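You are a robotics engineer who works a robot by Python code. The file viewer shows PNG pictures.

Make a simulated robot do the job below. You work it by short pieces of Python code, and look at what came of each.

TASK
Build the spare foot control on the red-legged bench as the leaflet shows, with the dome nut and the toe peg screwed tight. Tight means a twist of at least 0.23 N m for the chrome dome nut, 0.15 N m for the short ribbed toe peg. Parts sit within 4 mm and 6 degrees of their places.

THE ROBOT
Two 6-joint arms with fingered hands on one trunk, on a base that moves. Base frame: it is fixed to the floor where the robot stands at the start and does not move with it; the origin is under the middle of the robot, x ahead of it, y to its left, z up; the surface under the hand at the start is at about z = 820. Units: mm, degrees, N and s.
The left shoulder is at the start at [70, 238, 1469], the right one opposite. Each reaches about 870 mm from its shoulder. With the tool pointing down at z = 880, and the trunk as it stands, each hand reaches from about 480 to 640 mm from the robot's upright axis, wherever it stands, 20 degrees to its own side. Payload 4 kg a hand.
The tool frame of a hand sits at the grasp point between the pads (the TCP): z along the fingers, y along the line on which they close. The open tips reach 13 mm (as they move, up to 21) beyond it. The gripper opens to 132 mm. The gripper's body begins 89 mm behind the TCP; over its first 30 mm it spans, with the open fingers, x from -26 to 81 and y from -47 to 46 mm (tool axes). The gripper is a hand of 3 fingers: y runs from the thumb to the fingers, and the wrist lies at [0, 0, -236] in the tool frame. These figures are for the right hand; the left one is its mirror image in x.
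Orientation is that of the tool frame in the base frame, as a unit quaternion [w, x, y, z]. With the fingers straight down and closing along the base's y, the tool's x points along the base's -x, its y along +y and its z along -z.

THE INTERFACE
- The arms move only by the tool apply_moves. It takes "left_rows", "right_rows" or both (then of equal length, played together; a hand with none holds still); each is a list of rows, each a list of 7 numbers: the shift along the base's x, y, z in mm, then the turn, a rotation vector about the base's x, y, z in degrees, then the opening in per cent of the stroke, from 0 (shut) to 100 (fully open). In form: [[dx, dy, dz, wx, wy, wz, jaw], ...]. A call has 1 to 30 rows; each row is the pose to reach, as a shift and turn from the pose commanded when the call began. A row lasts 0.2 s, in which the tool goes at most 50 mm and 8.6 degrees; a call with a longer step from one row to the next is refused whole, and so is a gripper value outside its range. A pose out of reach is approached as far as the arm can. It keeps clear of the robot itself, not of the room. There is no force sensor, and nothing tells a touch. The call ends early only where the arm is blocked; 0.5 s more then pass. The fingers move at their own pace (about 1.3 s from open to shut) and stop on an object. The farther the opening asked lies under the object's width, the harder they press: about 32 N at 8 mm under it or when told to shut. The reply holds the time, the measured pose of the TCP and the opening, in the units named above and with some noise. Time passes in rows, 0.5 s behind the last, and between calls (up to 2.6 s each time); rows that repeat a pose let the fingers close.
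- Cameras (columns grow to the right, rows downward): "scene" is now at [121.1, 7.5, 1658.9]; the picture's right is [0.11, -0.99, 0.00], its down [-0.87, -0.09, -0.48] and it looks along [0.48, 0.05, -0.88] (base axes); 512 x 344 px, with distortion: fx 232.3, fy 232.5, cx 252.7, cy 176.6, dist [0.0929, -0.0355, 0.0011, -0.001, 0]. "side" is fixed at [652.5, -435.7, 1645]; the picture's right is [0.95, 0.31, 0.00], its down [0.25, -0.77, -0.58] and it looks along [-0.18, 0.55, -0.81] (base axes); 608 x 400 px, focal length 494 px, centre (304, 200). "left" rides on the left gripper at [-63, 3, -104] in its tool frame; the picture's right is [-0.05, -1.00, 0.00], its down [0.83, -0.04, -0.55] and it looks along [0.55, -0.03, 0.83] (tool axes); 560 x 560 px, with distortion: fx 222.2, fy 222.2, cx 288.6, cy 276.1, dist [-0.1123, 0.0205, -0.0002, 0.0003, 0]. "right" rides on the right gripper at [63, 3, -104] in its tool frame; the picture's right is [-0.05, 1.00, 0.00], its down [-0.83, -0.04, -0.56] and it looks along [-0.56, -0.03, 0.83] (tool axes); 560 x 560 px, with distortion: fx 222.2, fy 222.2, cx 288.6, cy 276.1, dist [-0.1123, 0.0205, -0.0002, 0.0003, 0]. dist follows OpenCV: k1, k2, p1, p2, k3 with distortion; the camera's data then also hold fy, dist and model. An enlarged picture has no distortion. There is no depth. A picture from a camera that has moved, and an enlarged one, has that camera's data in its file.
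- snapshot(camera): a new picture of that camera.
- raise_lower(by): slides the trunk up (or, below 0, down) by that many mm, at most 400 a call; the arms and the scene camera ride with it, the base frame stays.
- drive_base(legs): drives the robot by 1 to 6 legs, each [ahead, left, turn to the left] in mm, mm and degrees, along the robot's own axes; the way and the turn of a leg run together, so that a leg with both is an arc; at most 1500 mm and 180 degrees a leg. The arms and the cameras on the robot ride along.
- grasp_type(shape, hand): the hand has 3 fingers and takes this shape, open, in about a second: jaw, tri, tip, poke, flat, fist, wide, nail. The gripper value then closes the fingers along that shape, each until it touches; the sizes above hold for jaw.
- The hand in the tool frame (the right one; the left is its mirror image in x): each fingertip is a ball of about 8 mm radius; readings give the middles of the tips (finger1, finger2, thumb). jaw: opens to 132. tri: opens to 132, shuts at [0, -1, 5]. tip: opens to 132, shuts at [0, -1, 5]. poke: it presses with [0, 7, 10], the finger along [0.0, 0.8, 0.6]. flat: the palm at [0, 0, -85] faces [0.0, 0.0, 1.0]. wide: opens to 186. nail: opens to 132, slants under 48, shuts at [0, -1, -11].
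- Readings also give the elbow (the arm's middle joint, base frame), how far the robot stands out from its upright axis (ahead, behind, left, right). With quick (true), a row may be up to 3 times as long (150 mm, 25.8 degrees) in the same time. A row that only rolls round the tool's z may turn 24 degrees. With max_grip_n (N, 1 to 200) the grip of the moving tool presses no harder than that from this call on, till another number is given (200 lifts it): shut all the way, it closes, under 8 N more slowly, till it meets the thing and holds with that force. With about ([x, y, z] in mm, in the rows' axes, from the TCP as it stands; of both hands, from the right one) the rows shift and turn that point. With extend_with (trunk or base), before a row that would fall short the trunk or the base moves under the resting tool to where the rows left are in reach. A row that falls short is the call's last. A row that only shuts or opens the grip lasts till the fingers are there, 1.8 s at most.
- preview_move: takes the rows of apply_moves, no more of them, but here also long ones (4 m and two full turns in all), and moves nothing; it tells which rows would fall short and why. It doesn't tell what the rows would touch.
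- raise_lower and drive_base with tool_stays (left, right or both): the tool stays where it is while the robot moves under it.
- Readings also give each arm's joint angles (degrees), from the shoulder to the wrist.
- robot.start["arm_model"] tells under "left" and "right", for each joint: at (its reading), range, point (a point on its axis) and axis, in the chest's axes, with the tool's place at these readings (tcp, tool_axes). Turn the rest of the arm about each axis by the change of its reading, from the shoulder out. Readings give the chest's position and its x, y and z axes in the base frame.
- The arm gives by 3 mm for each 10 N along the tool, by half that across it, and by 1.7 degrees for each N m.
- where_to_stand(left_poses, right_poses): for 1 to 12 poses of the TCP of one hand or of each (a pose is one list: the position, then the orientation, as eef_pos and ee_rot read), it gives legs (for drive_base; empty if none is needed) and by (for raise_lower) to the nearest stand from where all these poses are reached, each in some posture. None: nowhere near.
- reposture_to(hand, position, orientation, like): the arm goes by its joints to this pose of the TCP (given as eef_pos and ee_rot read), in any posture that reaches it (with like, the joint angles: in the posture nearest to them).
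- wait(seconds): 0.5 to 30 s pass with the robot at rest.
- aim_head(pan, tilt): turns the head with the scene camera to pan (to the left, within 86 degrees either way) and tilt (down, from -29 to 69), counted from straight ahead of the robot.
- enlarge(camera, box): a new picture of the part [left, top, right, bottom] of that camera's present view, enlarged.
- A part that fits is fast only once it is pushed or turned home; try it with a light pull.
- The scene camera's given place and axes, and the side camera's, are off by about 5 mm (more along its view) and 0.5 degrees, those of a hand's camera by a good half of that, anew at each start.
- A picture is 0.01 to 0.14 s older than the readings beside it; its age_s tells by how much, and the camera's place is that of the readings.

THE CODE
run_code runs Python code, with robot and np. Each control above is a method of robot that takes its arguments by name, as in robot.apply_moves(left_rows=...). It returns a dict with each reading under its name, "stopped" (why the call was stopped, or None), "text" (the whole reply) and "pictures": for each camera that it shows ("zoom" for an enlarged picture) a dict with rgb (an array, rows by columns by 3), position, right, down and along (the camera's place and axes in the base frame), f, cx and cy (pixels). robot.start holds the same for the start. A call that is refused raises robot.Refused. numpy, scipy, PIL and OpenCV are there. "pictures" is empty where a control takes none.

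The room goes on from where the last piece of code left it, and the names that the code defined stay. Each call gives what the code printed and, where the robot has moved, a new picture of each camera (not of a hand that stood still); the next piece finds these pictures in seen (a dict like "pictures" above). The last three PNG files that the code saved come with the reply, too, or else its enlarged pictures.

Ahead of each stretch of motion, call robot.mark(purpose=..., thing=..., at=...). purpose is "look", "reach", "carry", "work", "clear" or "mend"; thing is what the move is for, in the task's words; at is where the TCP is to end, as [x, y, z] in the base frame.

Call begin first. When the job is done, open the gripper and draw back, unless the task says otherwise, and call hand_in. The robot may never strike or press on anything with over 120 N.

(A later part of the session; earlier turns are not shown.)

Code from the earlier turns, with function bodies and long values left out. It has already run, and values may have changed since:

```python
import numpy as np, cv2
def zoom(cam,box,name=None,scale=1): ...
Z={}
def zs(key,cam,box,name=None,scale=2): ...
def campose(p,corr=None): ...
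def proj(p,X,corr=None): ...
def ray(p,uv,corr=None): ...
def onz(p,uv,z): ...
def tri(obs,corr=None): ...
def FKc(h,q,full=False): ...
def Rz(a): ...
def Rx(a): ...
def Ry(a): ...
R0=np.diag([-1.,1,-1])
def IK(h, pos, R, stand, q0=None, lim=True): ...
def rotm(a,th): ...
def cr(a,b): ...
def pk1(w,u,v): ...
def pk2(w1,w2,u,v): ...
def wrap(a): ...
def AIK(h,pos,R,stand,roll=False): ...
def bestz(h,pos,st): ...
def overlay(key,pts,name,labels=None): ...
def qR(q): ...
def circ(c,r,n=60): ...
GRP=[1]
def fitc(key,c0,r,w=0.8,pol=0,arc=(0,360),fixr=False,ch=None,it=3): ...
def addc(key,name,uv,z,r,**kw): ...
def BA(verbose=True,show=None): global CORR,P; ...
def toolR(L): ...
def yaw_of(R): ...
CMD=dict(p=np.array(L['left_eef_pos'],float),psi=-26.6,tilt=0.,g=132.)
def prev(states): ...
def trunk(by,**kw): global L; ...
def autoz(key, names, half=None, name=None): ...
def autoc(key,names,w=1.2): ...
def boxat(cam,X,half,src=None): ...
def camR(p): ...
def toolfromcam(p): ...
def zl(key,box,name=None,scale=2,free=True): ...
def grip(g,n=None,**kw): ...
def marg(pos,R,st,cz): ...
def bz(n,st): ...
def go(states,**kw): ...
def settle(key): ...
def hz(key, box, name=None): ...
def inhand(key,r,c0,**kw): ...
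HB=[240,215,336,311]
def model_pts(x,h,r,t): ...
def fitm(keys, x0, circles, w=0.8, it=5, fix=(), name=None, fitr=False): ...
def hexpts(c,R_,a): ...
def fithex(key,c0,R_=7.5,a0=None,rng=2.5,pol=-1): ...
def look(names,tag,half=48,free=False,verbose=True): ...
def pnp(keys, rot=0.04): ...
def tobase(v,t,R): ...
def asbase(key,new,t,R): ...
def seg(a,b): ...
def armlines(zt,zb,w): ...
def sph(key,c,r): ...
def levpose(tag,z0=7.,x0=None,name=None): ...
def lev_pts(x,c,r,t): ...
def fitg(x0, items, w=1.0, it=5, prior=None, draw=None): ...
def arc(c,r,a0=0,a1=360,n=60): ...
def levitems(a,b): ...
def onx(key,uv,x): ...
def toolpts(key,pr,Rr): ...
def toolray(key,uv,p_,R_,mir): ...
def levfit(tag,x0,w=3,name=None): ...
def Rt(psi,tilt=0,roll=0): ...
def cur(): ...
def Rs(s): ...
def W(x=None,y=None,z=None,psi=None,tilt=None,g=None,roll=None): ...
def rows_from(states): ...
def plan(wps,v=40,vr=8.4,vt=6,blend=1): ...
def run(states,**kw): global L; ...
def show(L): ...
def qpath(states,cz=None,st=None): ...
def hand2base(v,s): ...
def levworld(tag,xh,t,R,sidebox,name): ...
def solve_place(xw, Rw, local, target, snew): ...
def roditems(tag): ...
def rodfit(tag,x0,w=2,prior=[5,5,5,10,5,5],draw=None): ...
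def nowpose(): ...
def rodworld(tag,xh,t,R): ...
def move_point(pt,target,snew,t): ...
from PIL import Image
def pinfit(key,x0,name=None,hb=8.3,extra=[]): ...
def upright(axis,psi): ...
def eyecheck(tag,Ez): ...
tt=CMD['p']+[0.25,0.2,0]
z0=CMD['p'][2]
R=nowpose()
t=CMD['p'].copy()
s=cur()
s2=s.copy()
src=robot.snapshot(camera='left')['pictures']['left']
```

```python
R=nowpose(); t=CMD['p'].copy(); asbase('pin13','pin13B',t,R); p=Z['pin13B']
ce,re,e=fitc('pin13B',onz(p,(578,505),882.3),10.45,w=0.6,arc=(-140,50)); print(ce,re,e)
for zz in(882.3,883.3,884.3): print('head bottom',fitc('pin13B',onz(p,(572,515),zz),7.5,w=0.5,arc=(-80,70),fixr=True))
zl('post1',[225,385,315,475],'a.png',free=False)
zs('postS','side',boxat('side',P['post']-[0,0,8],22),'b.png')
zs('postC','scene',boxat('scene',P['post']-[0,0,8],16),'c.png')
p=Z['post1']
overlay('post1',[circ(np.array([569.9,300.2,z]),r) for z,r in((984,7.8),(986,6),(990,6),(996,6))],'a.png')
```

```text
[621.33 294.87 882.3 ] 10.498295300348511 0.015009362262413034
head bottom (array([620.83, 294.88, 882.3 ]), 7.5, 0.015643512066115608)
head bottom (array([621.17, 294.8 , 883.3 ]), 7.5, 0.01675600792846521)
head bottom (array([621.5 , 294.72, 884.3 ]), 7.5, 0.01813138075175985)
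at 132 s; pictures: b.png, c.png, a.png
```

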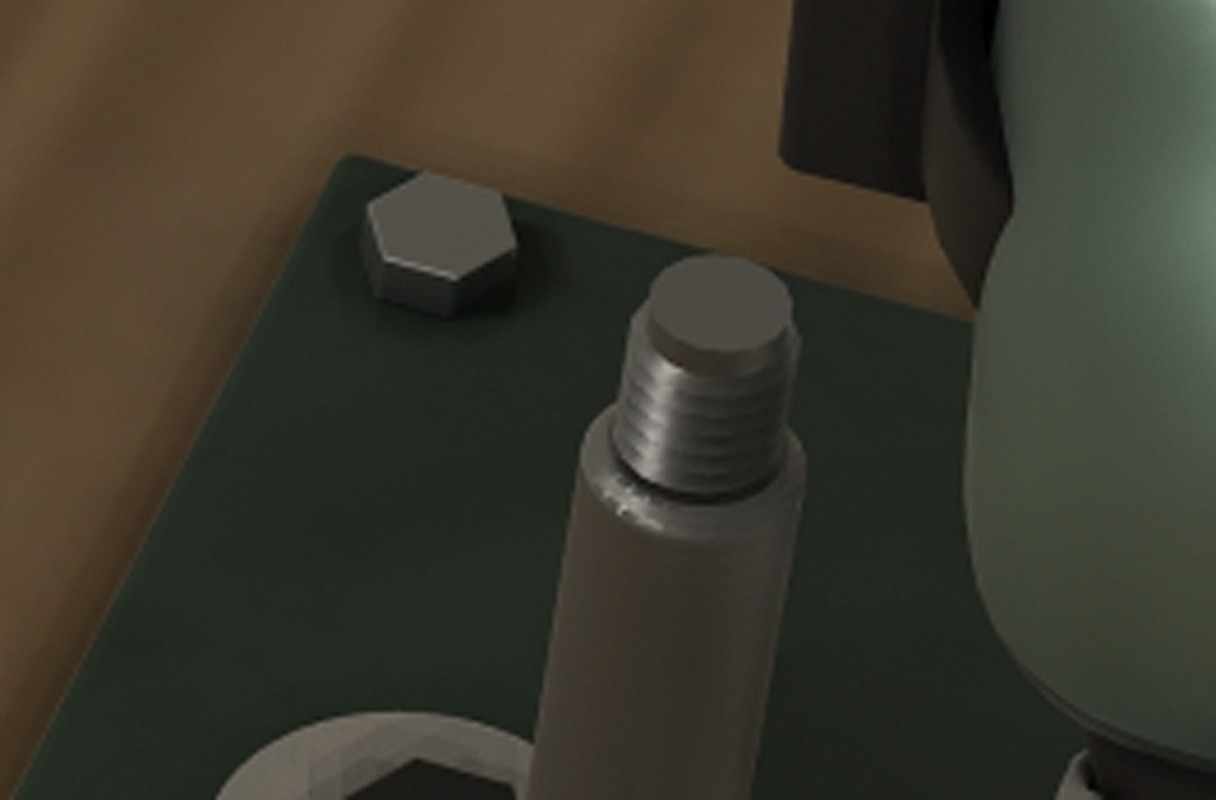

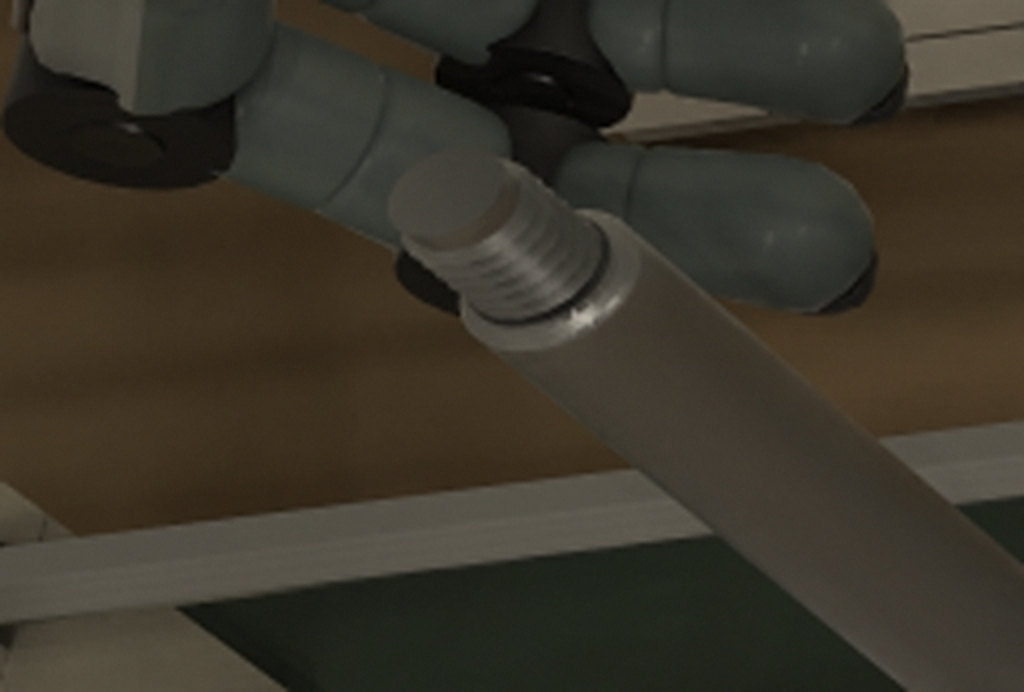

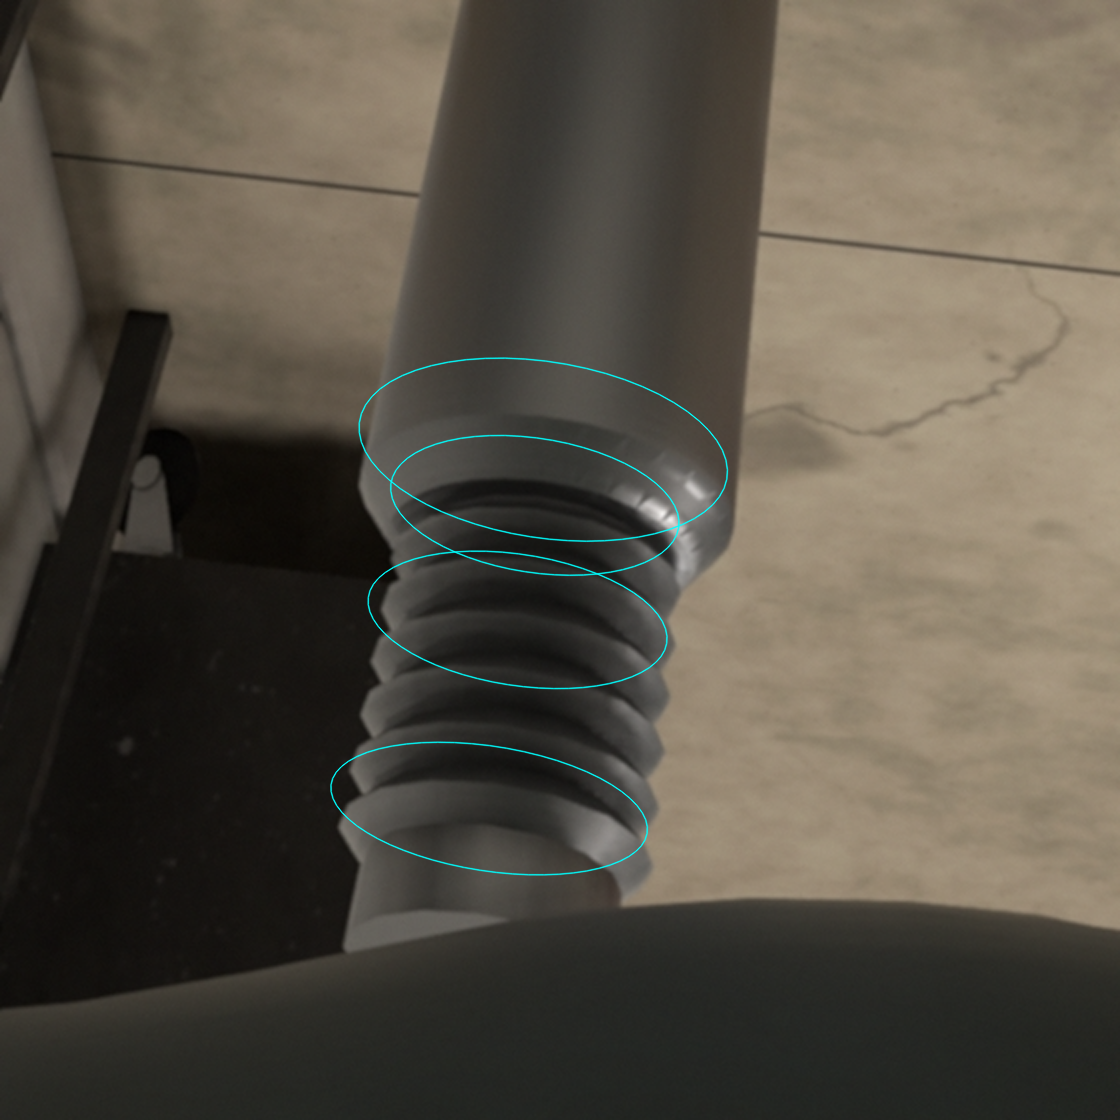

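```python
st=plan([W(627,240,945,-12),W(622,100,1010,-50,0,None,0),W(615,-200,1050,-105,0,None,0)],v=45,blend=2)
print(np.round(np.c_[st,qpath(st)],0))
for cz in (1300,1320,1340):
    print(cz,np.round(qpath([[615,-200,z,-105,0,30,0] for z in (980,940,915)],cz),0))
sts=[[615+(570-615)*a,-200+500*a,1085+(1110-1085)*min(1,2*a),-105,0,30,0] for a in np.linspace(0,1,8)]+[[570,300,z,-105,0,30,0] for z in (1080,1040,1000,965)]
print(np.round(np.c_[np.array(sts)[:,:3],qpath(sts,1490)],0))
```

```text
[[ 622.  282.  929.   -6.   -2.   20.    5.   24.   41.    0.   61.   32.  -89.   86.   26.]
 [ 625.  255.  940.  -11.   -2.   20.    5.   24.   39.    0.   65.   31.  -92.   85.   23.]
 [ 626.  221.  954.  -17.   -2.   20.    4.   25.   37.    0.   69.   29.  -95.   81.   20.]
 [ 625.  191.  968.  -25.   -1.   20.    3.   26.   34.    0.   72.   28.  -99.   75.   16.]
 [ 624.  161.  982.  -33.   -1.   20.    2.   28.   32.    0.   74.   27. -103.   69.   12.]
 [ 623.  132.  995.  -41.   -0.   20.    1.   31.   29.    0.   75.   25. -106.   62.    9.]
 [ 622.   98. 1007.  -49.   -0.   20.    0.   33.   24.    0.   75.   21. -109.   55.    6.]
 [ 621.   59. 1015.  -57.   -0.   20.    0.   35.   19.    0.   75.   17. -112.   49.    3.]
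 [ 620.   16. 1021.  -65.    0.   20.    0.   38.   13.    0.   74.   11. -113.   42.    2.]
 [ 619.  -27. 1027.  -73.    0.   20.    0.   40.    8.    0.   72.    6. -113.   35.    2.]
 [ 618.  -71. 1033.  -81.    0.   20.    0.   43.    2.    0.   68.    2. -112.   29.    3.]
 [ 617. -114. 1039.  -89.    0.   20.    0.   47.   -3.    0.   63.   -2. -110.   23.    5.]
 [ 616. -158. 1044.  -97.    0.   20.    0.   51.   -7.    0.   56.   -4. -107.   18.    8.]
 [ 615. -188. 1048. -103.    0.   20.    0.   55.  -10.    0.   49.   -6. -105.   15.   10.]
 [ 615. -200. 1050. -105.    0.   20.    0.   56.  -11.    0.   46.   -6. -103.   14.   12.]]
1300 [[  57.  -11.    0.   48.   -6. -106.   14.    9.]
 [  56.  -10.    0.   44.   -6. -100.   14.   13.]
 [  55.  -10.    0.   40.   -6.  -96.   14.   13.]]
1320 [[  56.  -11.    0.   46.   -6. -103.   14.   12.]
 [  55.  -10.    0.   41.   -6.  -97.   14.   13.]
 [  55.  -10.    0.   37.   -6.  -93.   14.   12.]]
1340 [[  56.  -10.    0.   44.   -6. -100.   14.   13.]
 [  55.  -10.    0.   38.   -6.  -94.   14.   13.]
 [  56.  -10.    0.   32.   -5.  -88.   15.    7.]]
[[ 615. -200. 1085.   55.  -10.    0.   37.   -6.  -93.   14.   12.]
 [ 609. -129. 1092.   44.   -4.    0.   59.   -3. -104.    8.   11.]
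 [ 602.  -57. 1099.   38.    3.    0.   72.    3. -110.    5.    5.]
 [ 596.   14. 1106.   33.   13.    0.   80.   12. -113.    4.    2.]
 [ 589.   86. 1110.   28.   24.    0.   85.   23. -113.    4.    2.]
 [ 583.  157. 1110.   22.   36.    0.   86.   35. -110.    4.    5.]
 [ 576.  229. 1110.   16.   48.    0.   85.   47. -103.    2.   12.]
 [ 570.  300. 1110.   10.   59.    0.   80.   58.  -95.   -2.   20.]
 [ 570.  300. 1080.   10.   56.    0.   77.   54.  -93.   -4.   22.]
 [ 570.  300. 1040.   11.   51.    0.   72.   50.  -89.   -8.   26.]
 [ 570.  300. 1000.   12.   47.    0.   66.   46.  -85.  -11.   30.]
 [ 570.  300.  965.   14.   43.    0.   59.   42.  -81.  -15.   34.]]
at 132 s; pictures: none, as the robot has not moved
```

```python
robot.mark(purpose='reach',thing='long ribbed foot peg',at=[615,-200,917])
st=plan([W(627,240,940,-12),W(622,60,972,-55,0,46,0),W(615,-185,1008,-103,0,None,0),W(615,-200,1010,-105)],v=[45,45,45,12],blend=2)
q=qpath(st); print(np.round(q[:,-1],0))
go(st)
L=robot.grasp_type(shape='jaw',hand='left'); CMD['g']=132; GRP[0]+=1; show(L)
src=robot.snapshot(camera='left')['pictures']['left']
zl('foot1',boxat('left',P['foot']-[0,0,25],60,src),'a.png',free=False)
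```

```text
[26. 24. 21. 18. 16. 13. 11. 10.  9.  9.  9. 11. 13. 14. 13. 13.]
t 136.1 stop None cmd [ 615. -200. 1010.] psi -105.0 d [-1.6  2.2  0. ] roterr [ 0.29  0.37 -0.11] w 47.0
  tips [[-11.7, 30.8, -10.3], [11.9, 31.1, -10.5], [0.1, -31.9, -12.4]] q [54.3, -10.6, 0.0, 44.0, -6.3, -99.0, 13.6] chest z 1389.4
t 137.0 stop None cmd [ 615. -200. 1010.] psi -105.0 d [-1.5  2.4  0. ] roterr [ 0.29  0.37 -0.11] w 129.5
  tips [[-11.8, 71.4, 5.9], [12.6, 71.1, 6.4], [0.4, -73.9, 3.8]] q [54.3, -10.5, 0.0, 44.0, -6.3, -99.0, 13.6] chest z 1389.4
at 137 s; pictures: scene, left, side, a.png
```

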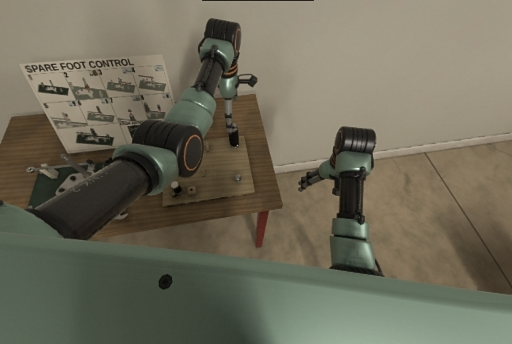

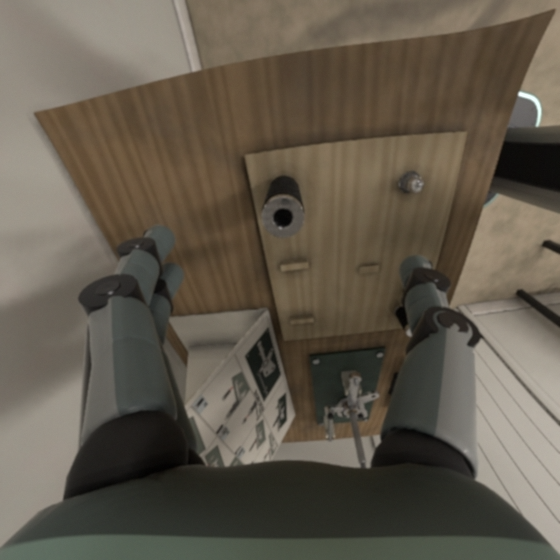

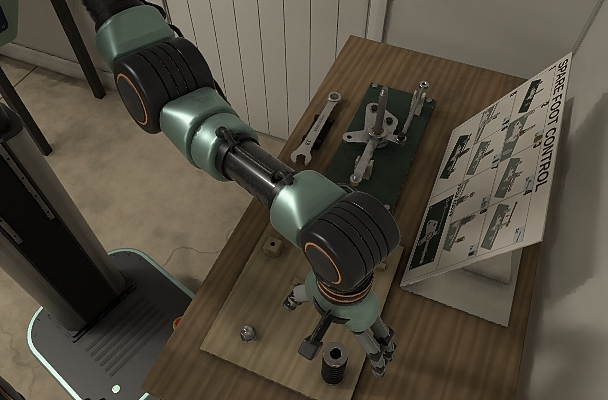

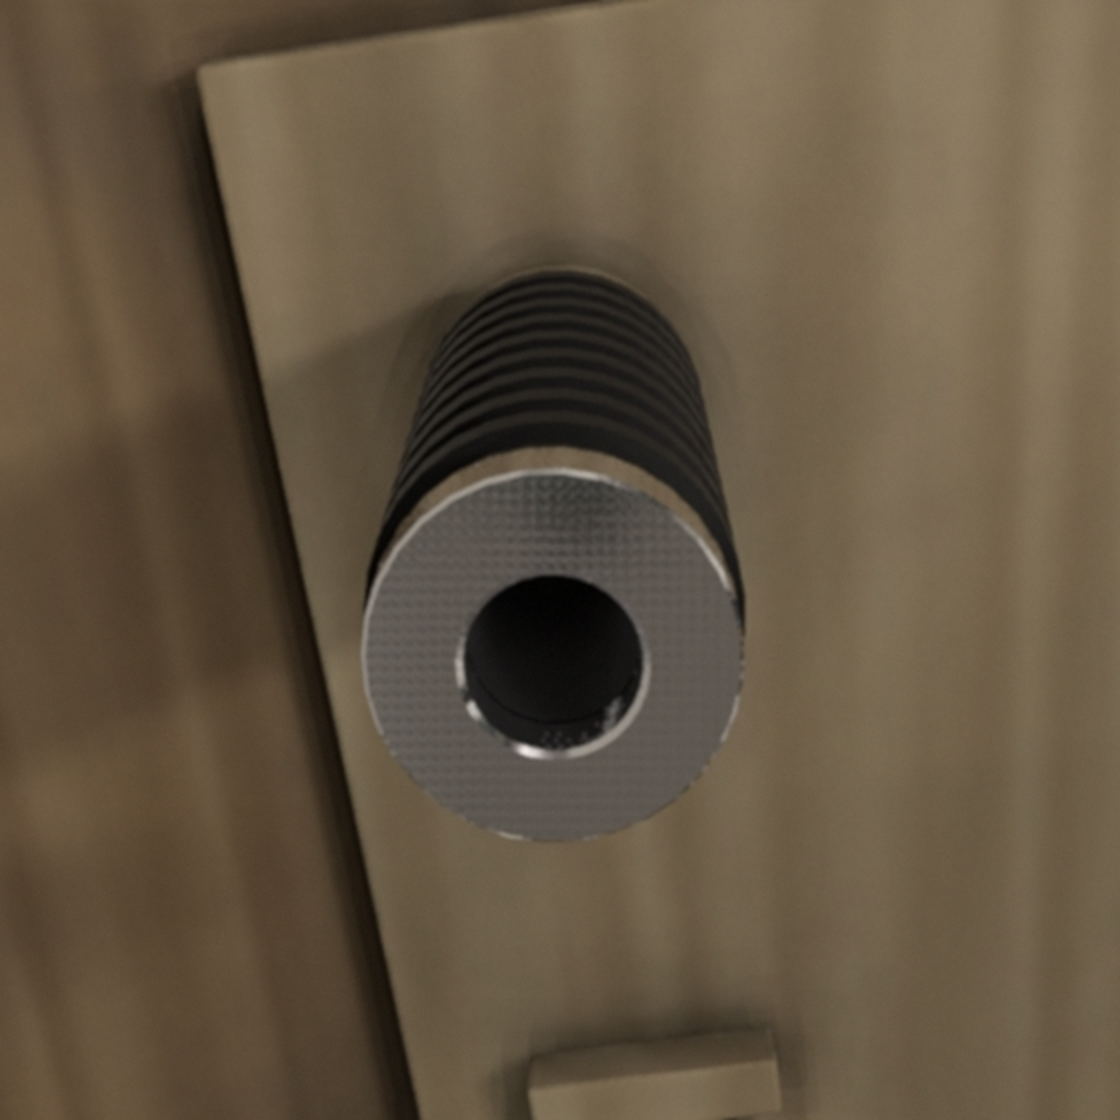

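```python
p=Z['foot1']
print(p['tcp'])
print(fitc('foot1',onz(p,(553,662),937.3),8.3,w=0.6),fitc('foot1',onz(p,(553,655),937.3),17.2,w=0.6,arc=(10,170)))
zl('nut1',boxat('left',[463,-179.3,845],28,src),'a.png',free=False)
zs('footS','side',boxat('side',P['foot']-[0,0,50],45),'b.png')
zs('leaf6','scene',[40,90,130,150],'c.png')
```

```text
[ 613.99 -197.96 1010.76]
(array([ 617.31, -200.  ,  937.3 ]), np.float64(8.160489638447071), 0.017883251958486397) (array([ 617.32, -199.3 ,  937.3 ]), np.float64(16.808274348813786), 0.08842036211485292)
at 137 s; pictures: a.png, b.png, c.png
```

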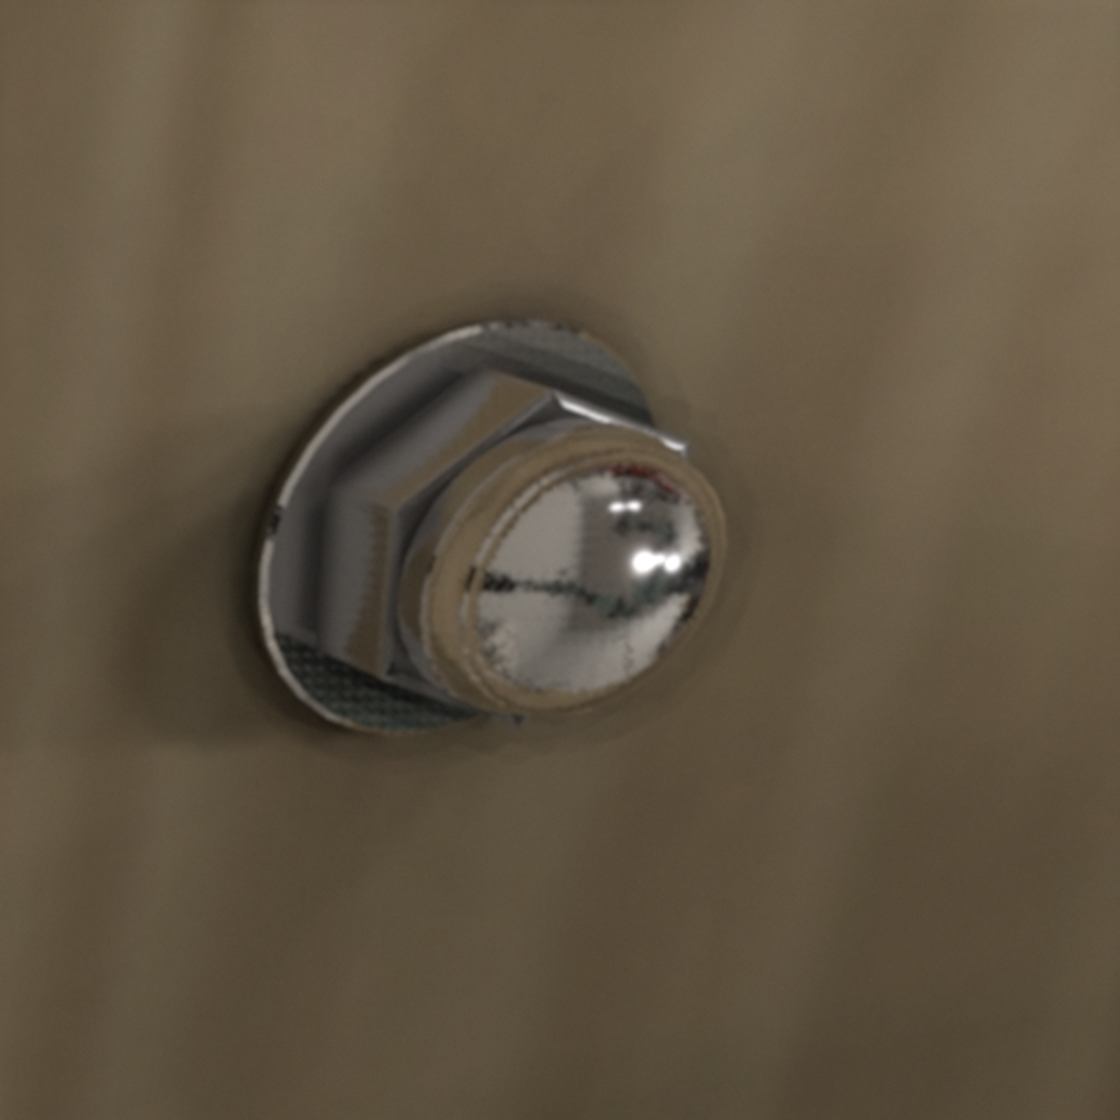

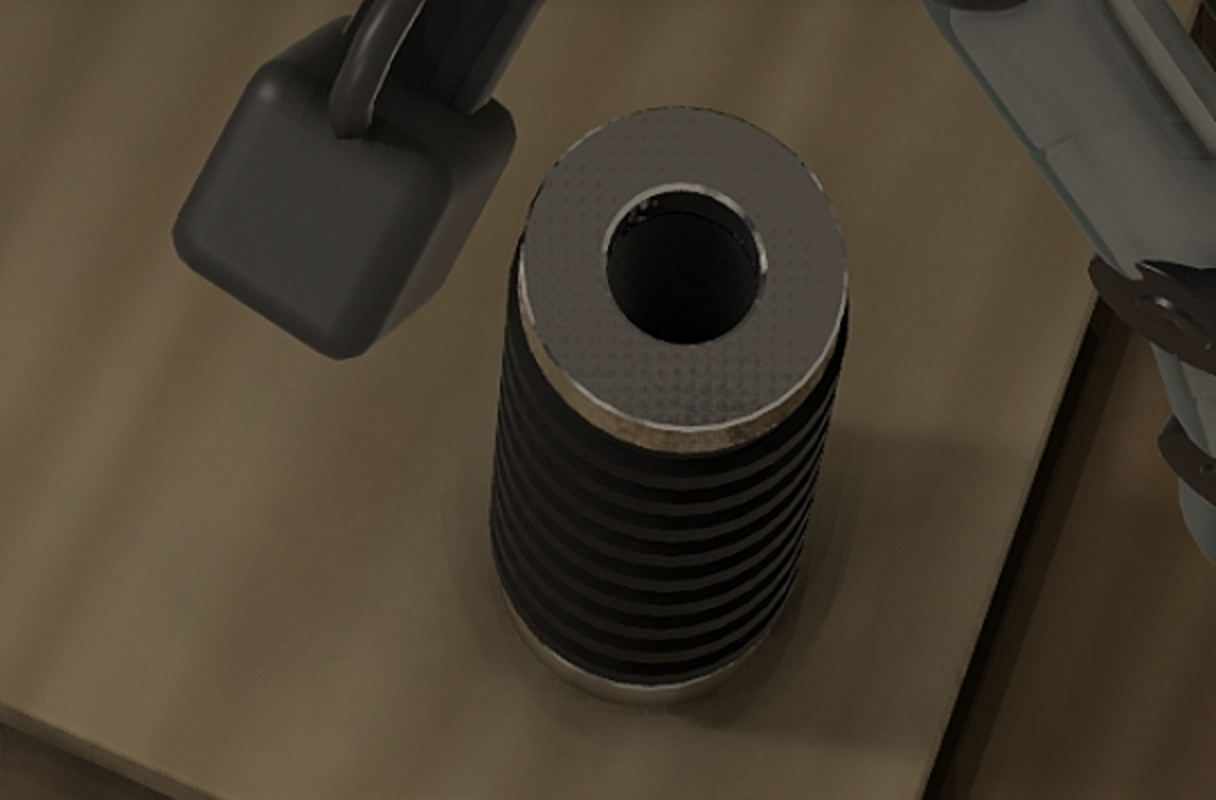

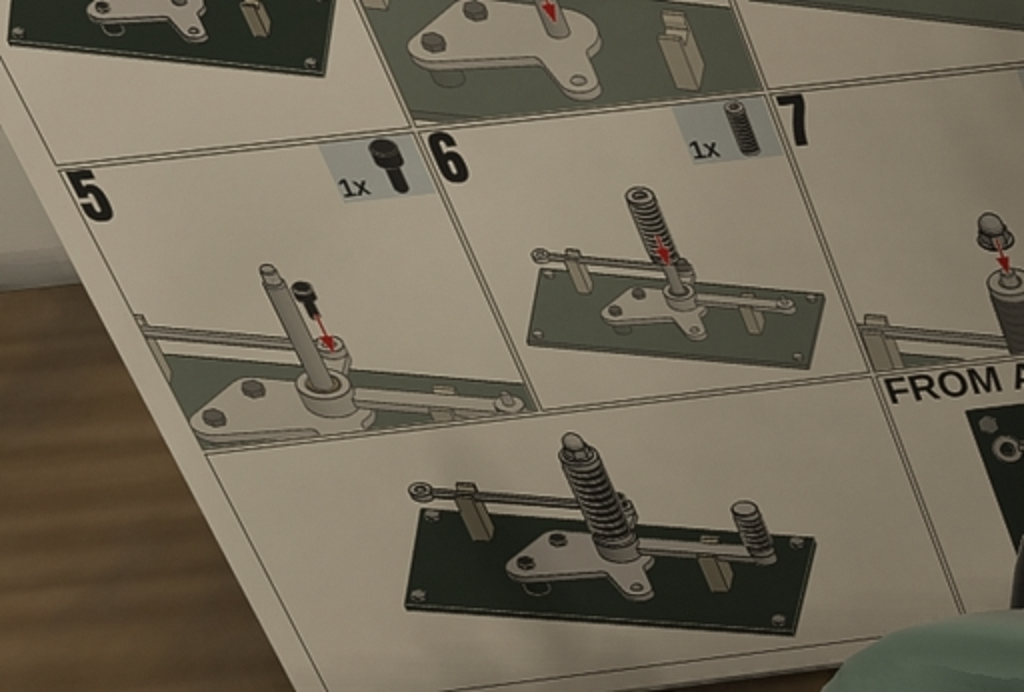

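```python
trunk(-72)
s=np.array([0,0,0,-105,0,44,0.]); t=np.array([617.3,-200.2,0])-hand2base([0,0.9,0],s)
st=plan([W(t[0],t[1],916,g=56),W(z=908,g=44)],v=[6,4],blend=1); print(np.round(st,1))
go(st)
p=hz('foot2',[215,200,365,350],'a.png')
print(fitc('foot2',[0,0.9,29.3],8.2,w=2,it=5),fitc('foot2',[0,0.9,29.3],17,w=2,it=5))
```

```text
t 138.4 stop None cmd [ 615. -200.  938.] psi -105.0 d [0.  0.6 2.1] roterr [ 0.29  0.37 -0.11] w 130.5
  tips [[-11.8, 74.0, 5.0], [11.8, 74.1, 5.0], [0.5, -75.4, 4.0]] q [54.4, -10.6, 0.0, 43.9, -6.3, -99.0, 13.6] chest z 1317.9
[[ 615.2 -200.   935.3 -105.     0.   122.5    0. ]
 [ 615.5 -200.   929.6 -105.     0.   102.9    0. ]
 [ 615.9 -200.   923.9 -105.     0.    83.2    0. ]
 [ 616.3 -200.   918.2 -105.     0.    63.7    0. ]
 [ 616.4 -200.   913.6 -105.     0.    52.4    0. ]
 [ 616.4 -200.   909.8 -105.     0.    46.7    0. ]
 [ 616.4 -200.   908.  -105.     0.    44.     0. ]]
t 140.3 stop None cmd [ 616.43 -199.97  908.  ] psi -105.0 d [0.57 2.17 2.5 ] roterr [ 0.29  0.37 -0.11] w 49.8
  tips [[-11.5, 30.2, 5.4], [11.6, 29.9, 4.4], [0.2, -36.5, 4.0]] q [54.9, -10.1, 0.0, 37.6, -5.9, -93.1, 14.0] chest z 1317.9
(array([ 2.56,  1.99, 29.3 ]), np.float64(8.049441935442017), 0.04537487016998736) (array([ 1.95,  1.98, 29.3 ]), np.float64(16.85741759579872), 0.047899045901294665)
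at 140 s; pictures: scene, right, left, side, a.png
```

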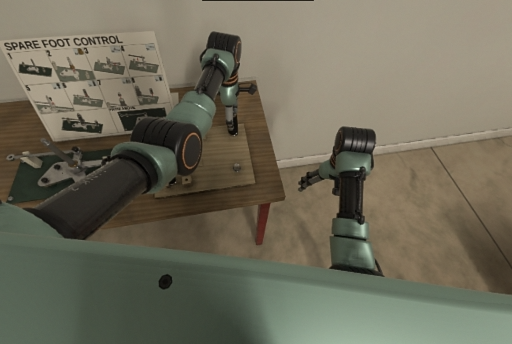

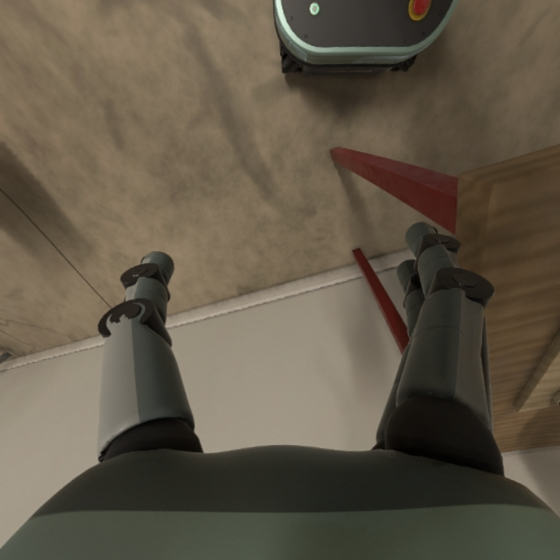

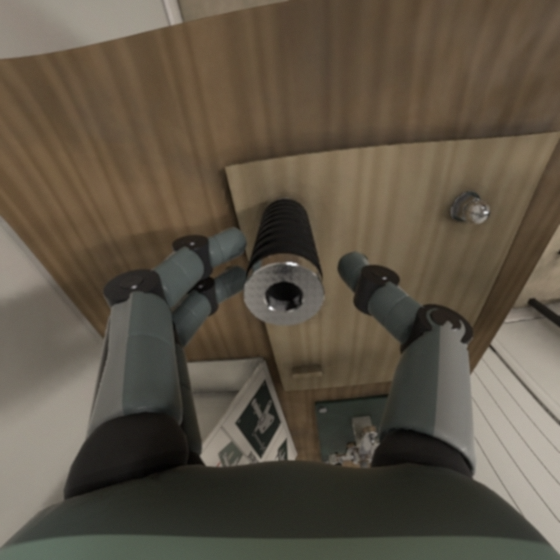

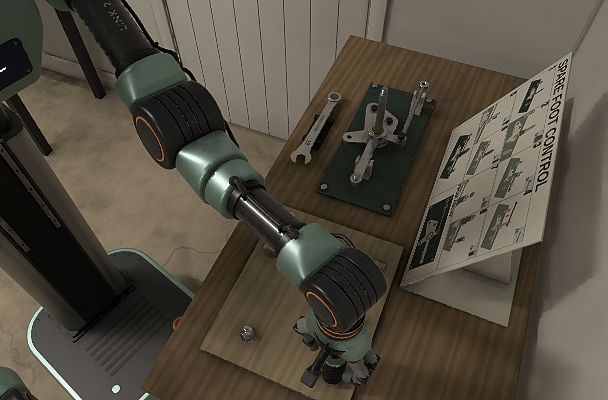

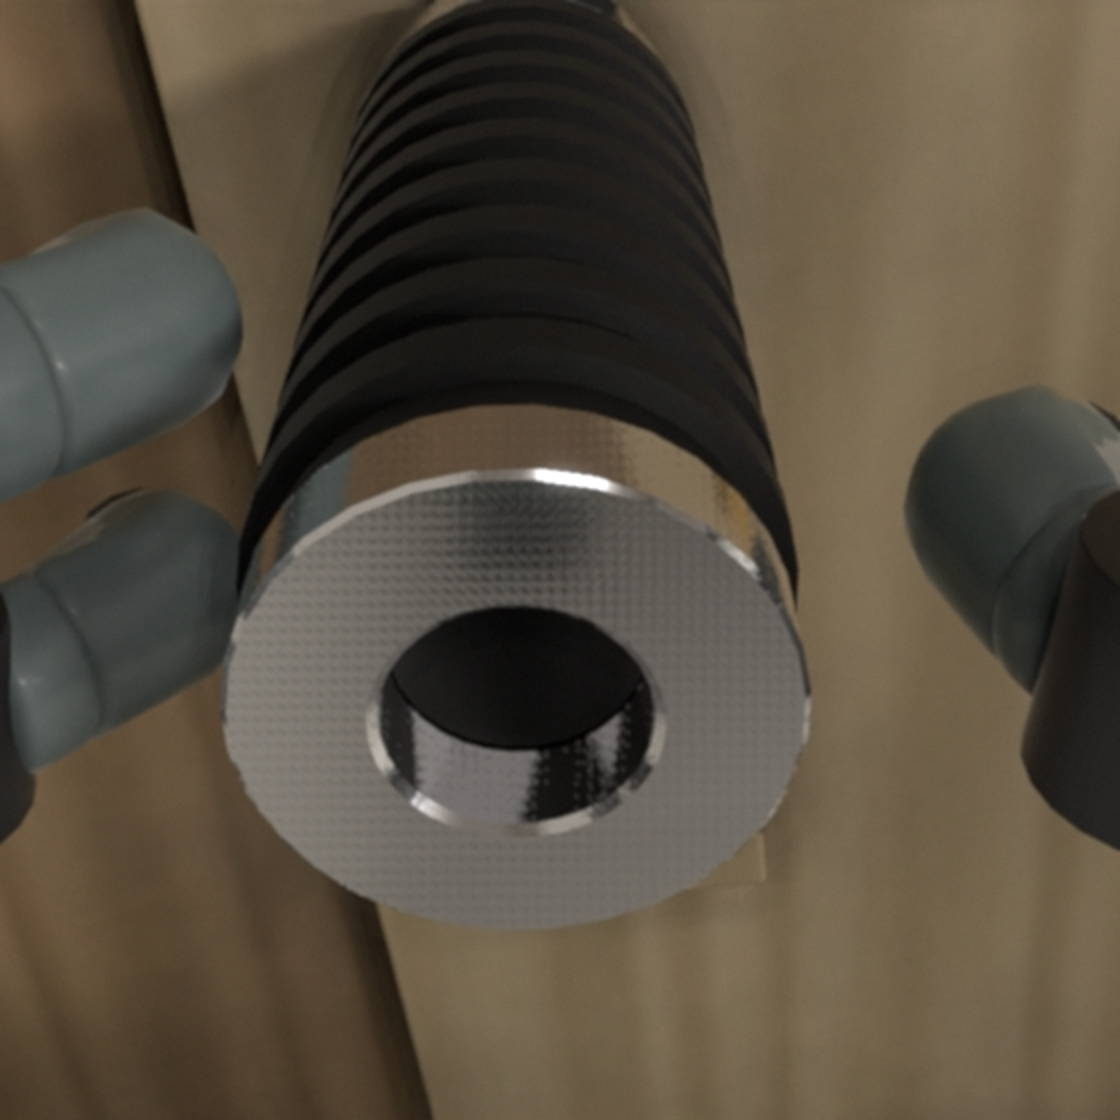

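```python
FB=[220,185,370,335]
hz('foot3',FB); hz('foot3b',[255,180,315,240],'b.png')
def footfit(tag,x0,name=None,fix=()):
    return fitm([tag,tag+'b'],x0,[[(0,17.0,100,260,0),(0,9.0,100,260,0),(-0.8,8.2,-70,70,0)],[(-105,17.0,-50,50,0)]],w=1.0,it=5,name=name,fix=fix)
for zz in (27,28,29.3):
    p=Z['foot3']; c,r,e=fitc('foot3',[2+(zz-29.3)*0.8,2,zz],17,w=1,arc=(100,260)); c3,r3,e3=fitc('foot3',[2+(zz-29.3)*0.8,2,zz],17,w=1)
    c2,r2,e2=fitc('foot3b',[1,2,zz-105],17,w=2,arc=(-50,50),fixr=True,it=5); print(c,r,c3,r3,c2,e2)
overlay('foot3b',[circ(c2,17)],'b.png')
```

```text
[ 0.28  1.95 27.  ] 17.533866611674252 [ 0.04  1.94 27.  ] 17.387957926288763 [ -0.52   1.46 -78.  ] 0.1065414102638057
[ 1.1   1.97 28.  ] 17.29878752626744 [ 0.86  1.96 28.  ] 17.15787610961609 [ -0.27   1.49 -77.  ] 0.10161204656391604
[ 2.17  1.99 29.3 ] 17.00125660165774 [ 1.93  1.98 29.3 ] 16.8596159433109 [  0.06   1.52 -75.7 ] 0.09488853964597349
at 140 s; pictures: b.png
```

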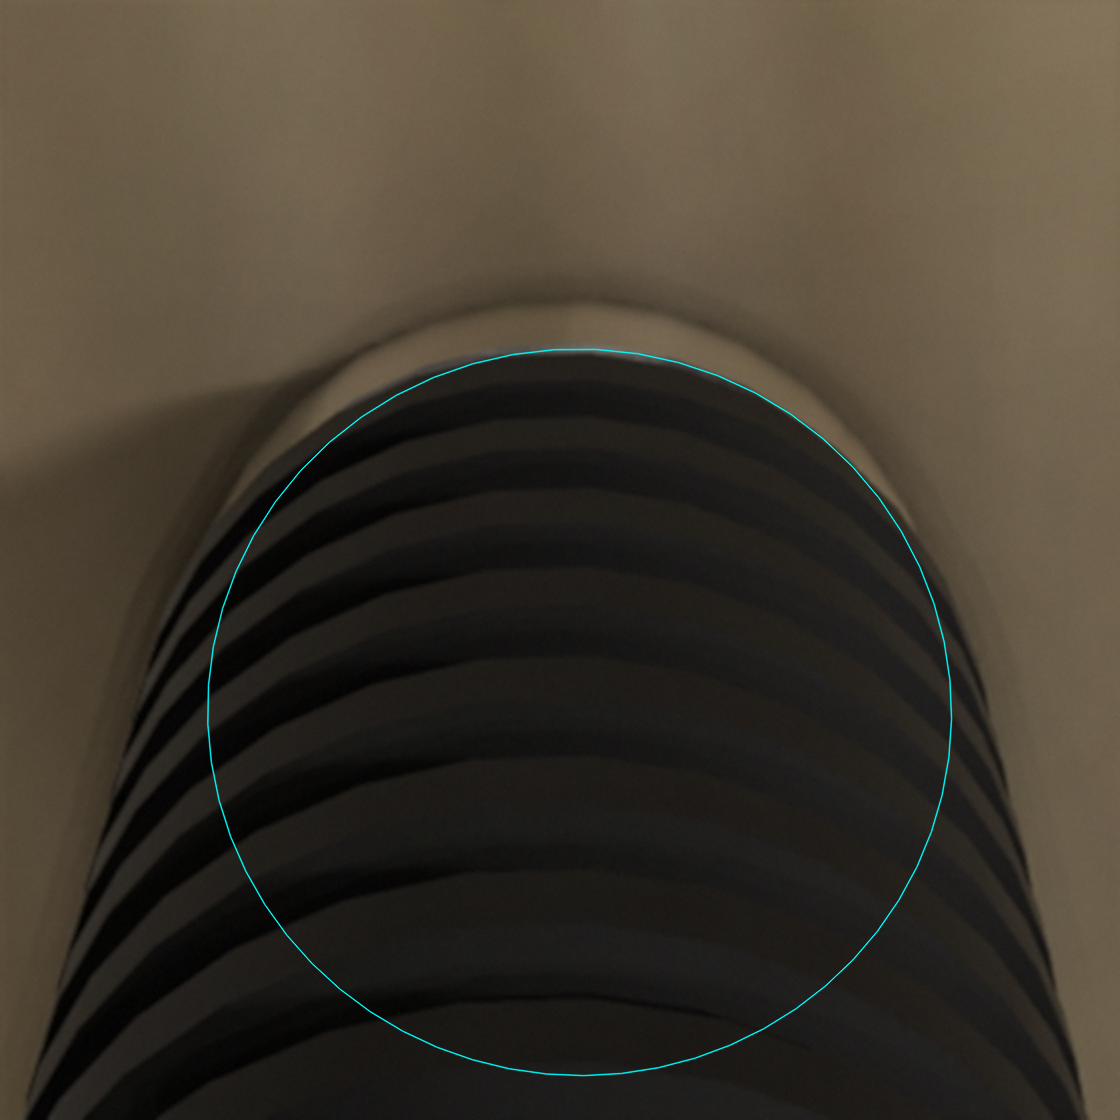

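```python
d=Rs(cur())@R0@np.array([1.9,1.0,0]); t=CMD['p']+d
s=cur(); s[:3]=t; s[5]=39
s1=s.copy(); s1[5]=36
run([s,s1])
hz('foot4',FB); print(fitc('foot4',[0,1,29.3],17,w=1.5,it=4))
```

```text
t 141.2 stop None cmd [ 616.9  -202.06  908.  ] psi -105.0 d [-0.3   2.06  0.8 ] roterr [ 0.29  0.37 -0.11] w 35.0
  tips [[-12.3, 25.1, 5.0], [12.2, 25.2, 4.7], [-0.1, -26.9, 3.8]] q [55.4, -10.2, 0.0, 36.6, -5.9, -92.6, 14.2] chest z 1317.9
(array([ 0.2 ,  0.97, 29.3 ]), np.float64(16.90268246952574), 0.05021189591400802)
at 141 s; pictures: scene, left, side, 408_zoom.png
```

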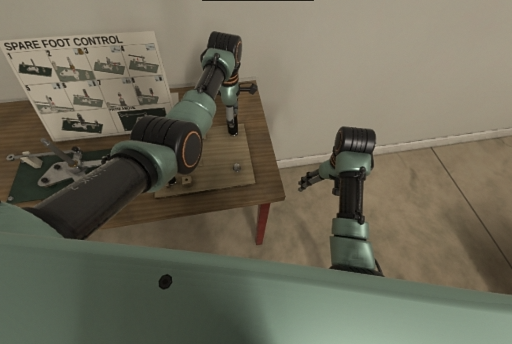

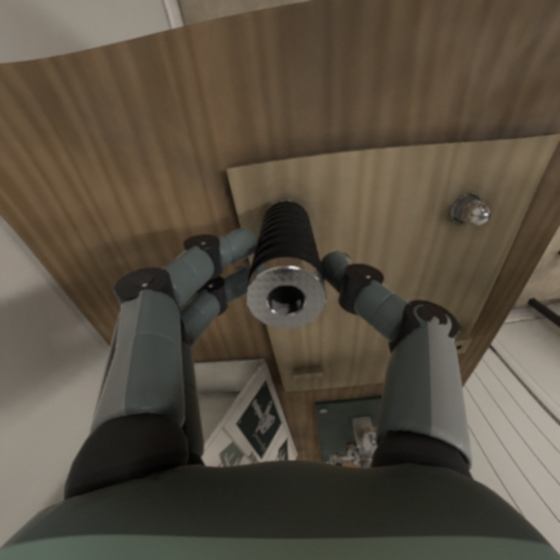

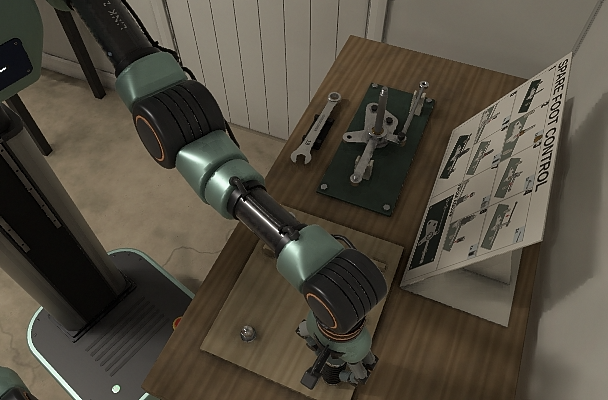

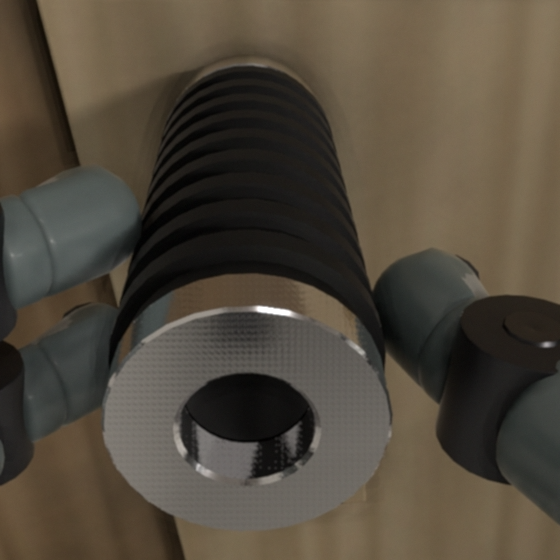

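```python
BB=[255,180,315,240]
hz('foot4b',BB)
s=cur(); s[5]=24.0
run([s,s,s])
hz('foot5',FB); print(fitc('foot5',[0,1,29.3],17,w=1.5,it=4))
robot.mark(purpose='carry',thing='long ribbed foot peg',at=[570,300,960])
sts=[]
for z in (910,914): s=s.copy(); s[2]=z; sts.append(s)
run(sts)
hz('foot6',FB,'a.png'); print(fitc('foot6',[0,1,29.3],17,w=1.5,it=4)); hz('foot6b',BB)
Image.fromarray(np.hstack([Z['foot4b']['rgb'],Z['foot6b']['rgb']])).save('b.png')
```

```text
t 143.2 stop None cmd [ 616.9  -202.06  908.  ] psi -105.0 d [0.2  1.76 0.5 ] roterr [ 0.29  0.37 -0.11] w 28.7
  tips [[-12.5, 22.5, 5.0], [11.4, 21.6, 4.5], [-1.0, -21.5, 2.6]] q [55.3, -10.3, 0.0, 36.8, -6.0, -92.7, 14.2] chest z 1317.8
(array([-0.47,  1.98, 29.3 ]), np.float64(17.067497150588032), 0.062121177082241366)
t 144.5 stop None cmd [ 616.9  -202.06  914.  ] psi -105.0 d [-1.    2.16  1.  ] roterr [ 0.29  0.37 -0.11] w 28.8
  tips [[-12.5, 22.5, 5.0], [11.4, 21.6, 4.5], [-0.1, -22.3, 4.6]] q [54.9, -10.3, 0.0, 38.8, -6.1, -94.4, 14.0] chest z 1317.8
(array([-0.11,  1.62, 29.3 ]), np.float64(17.312913759854883), 0.05919804127125329)
at 145 s; pictures: scene, left, side, a.png, b.png
```

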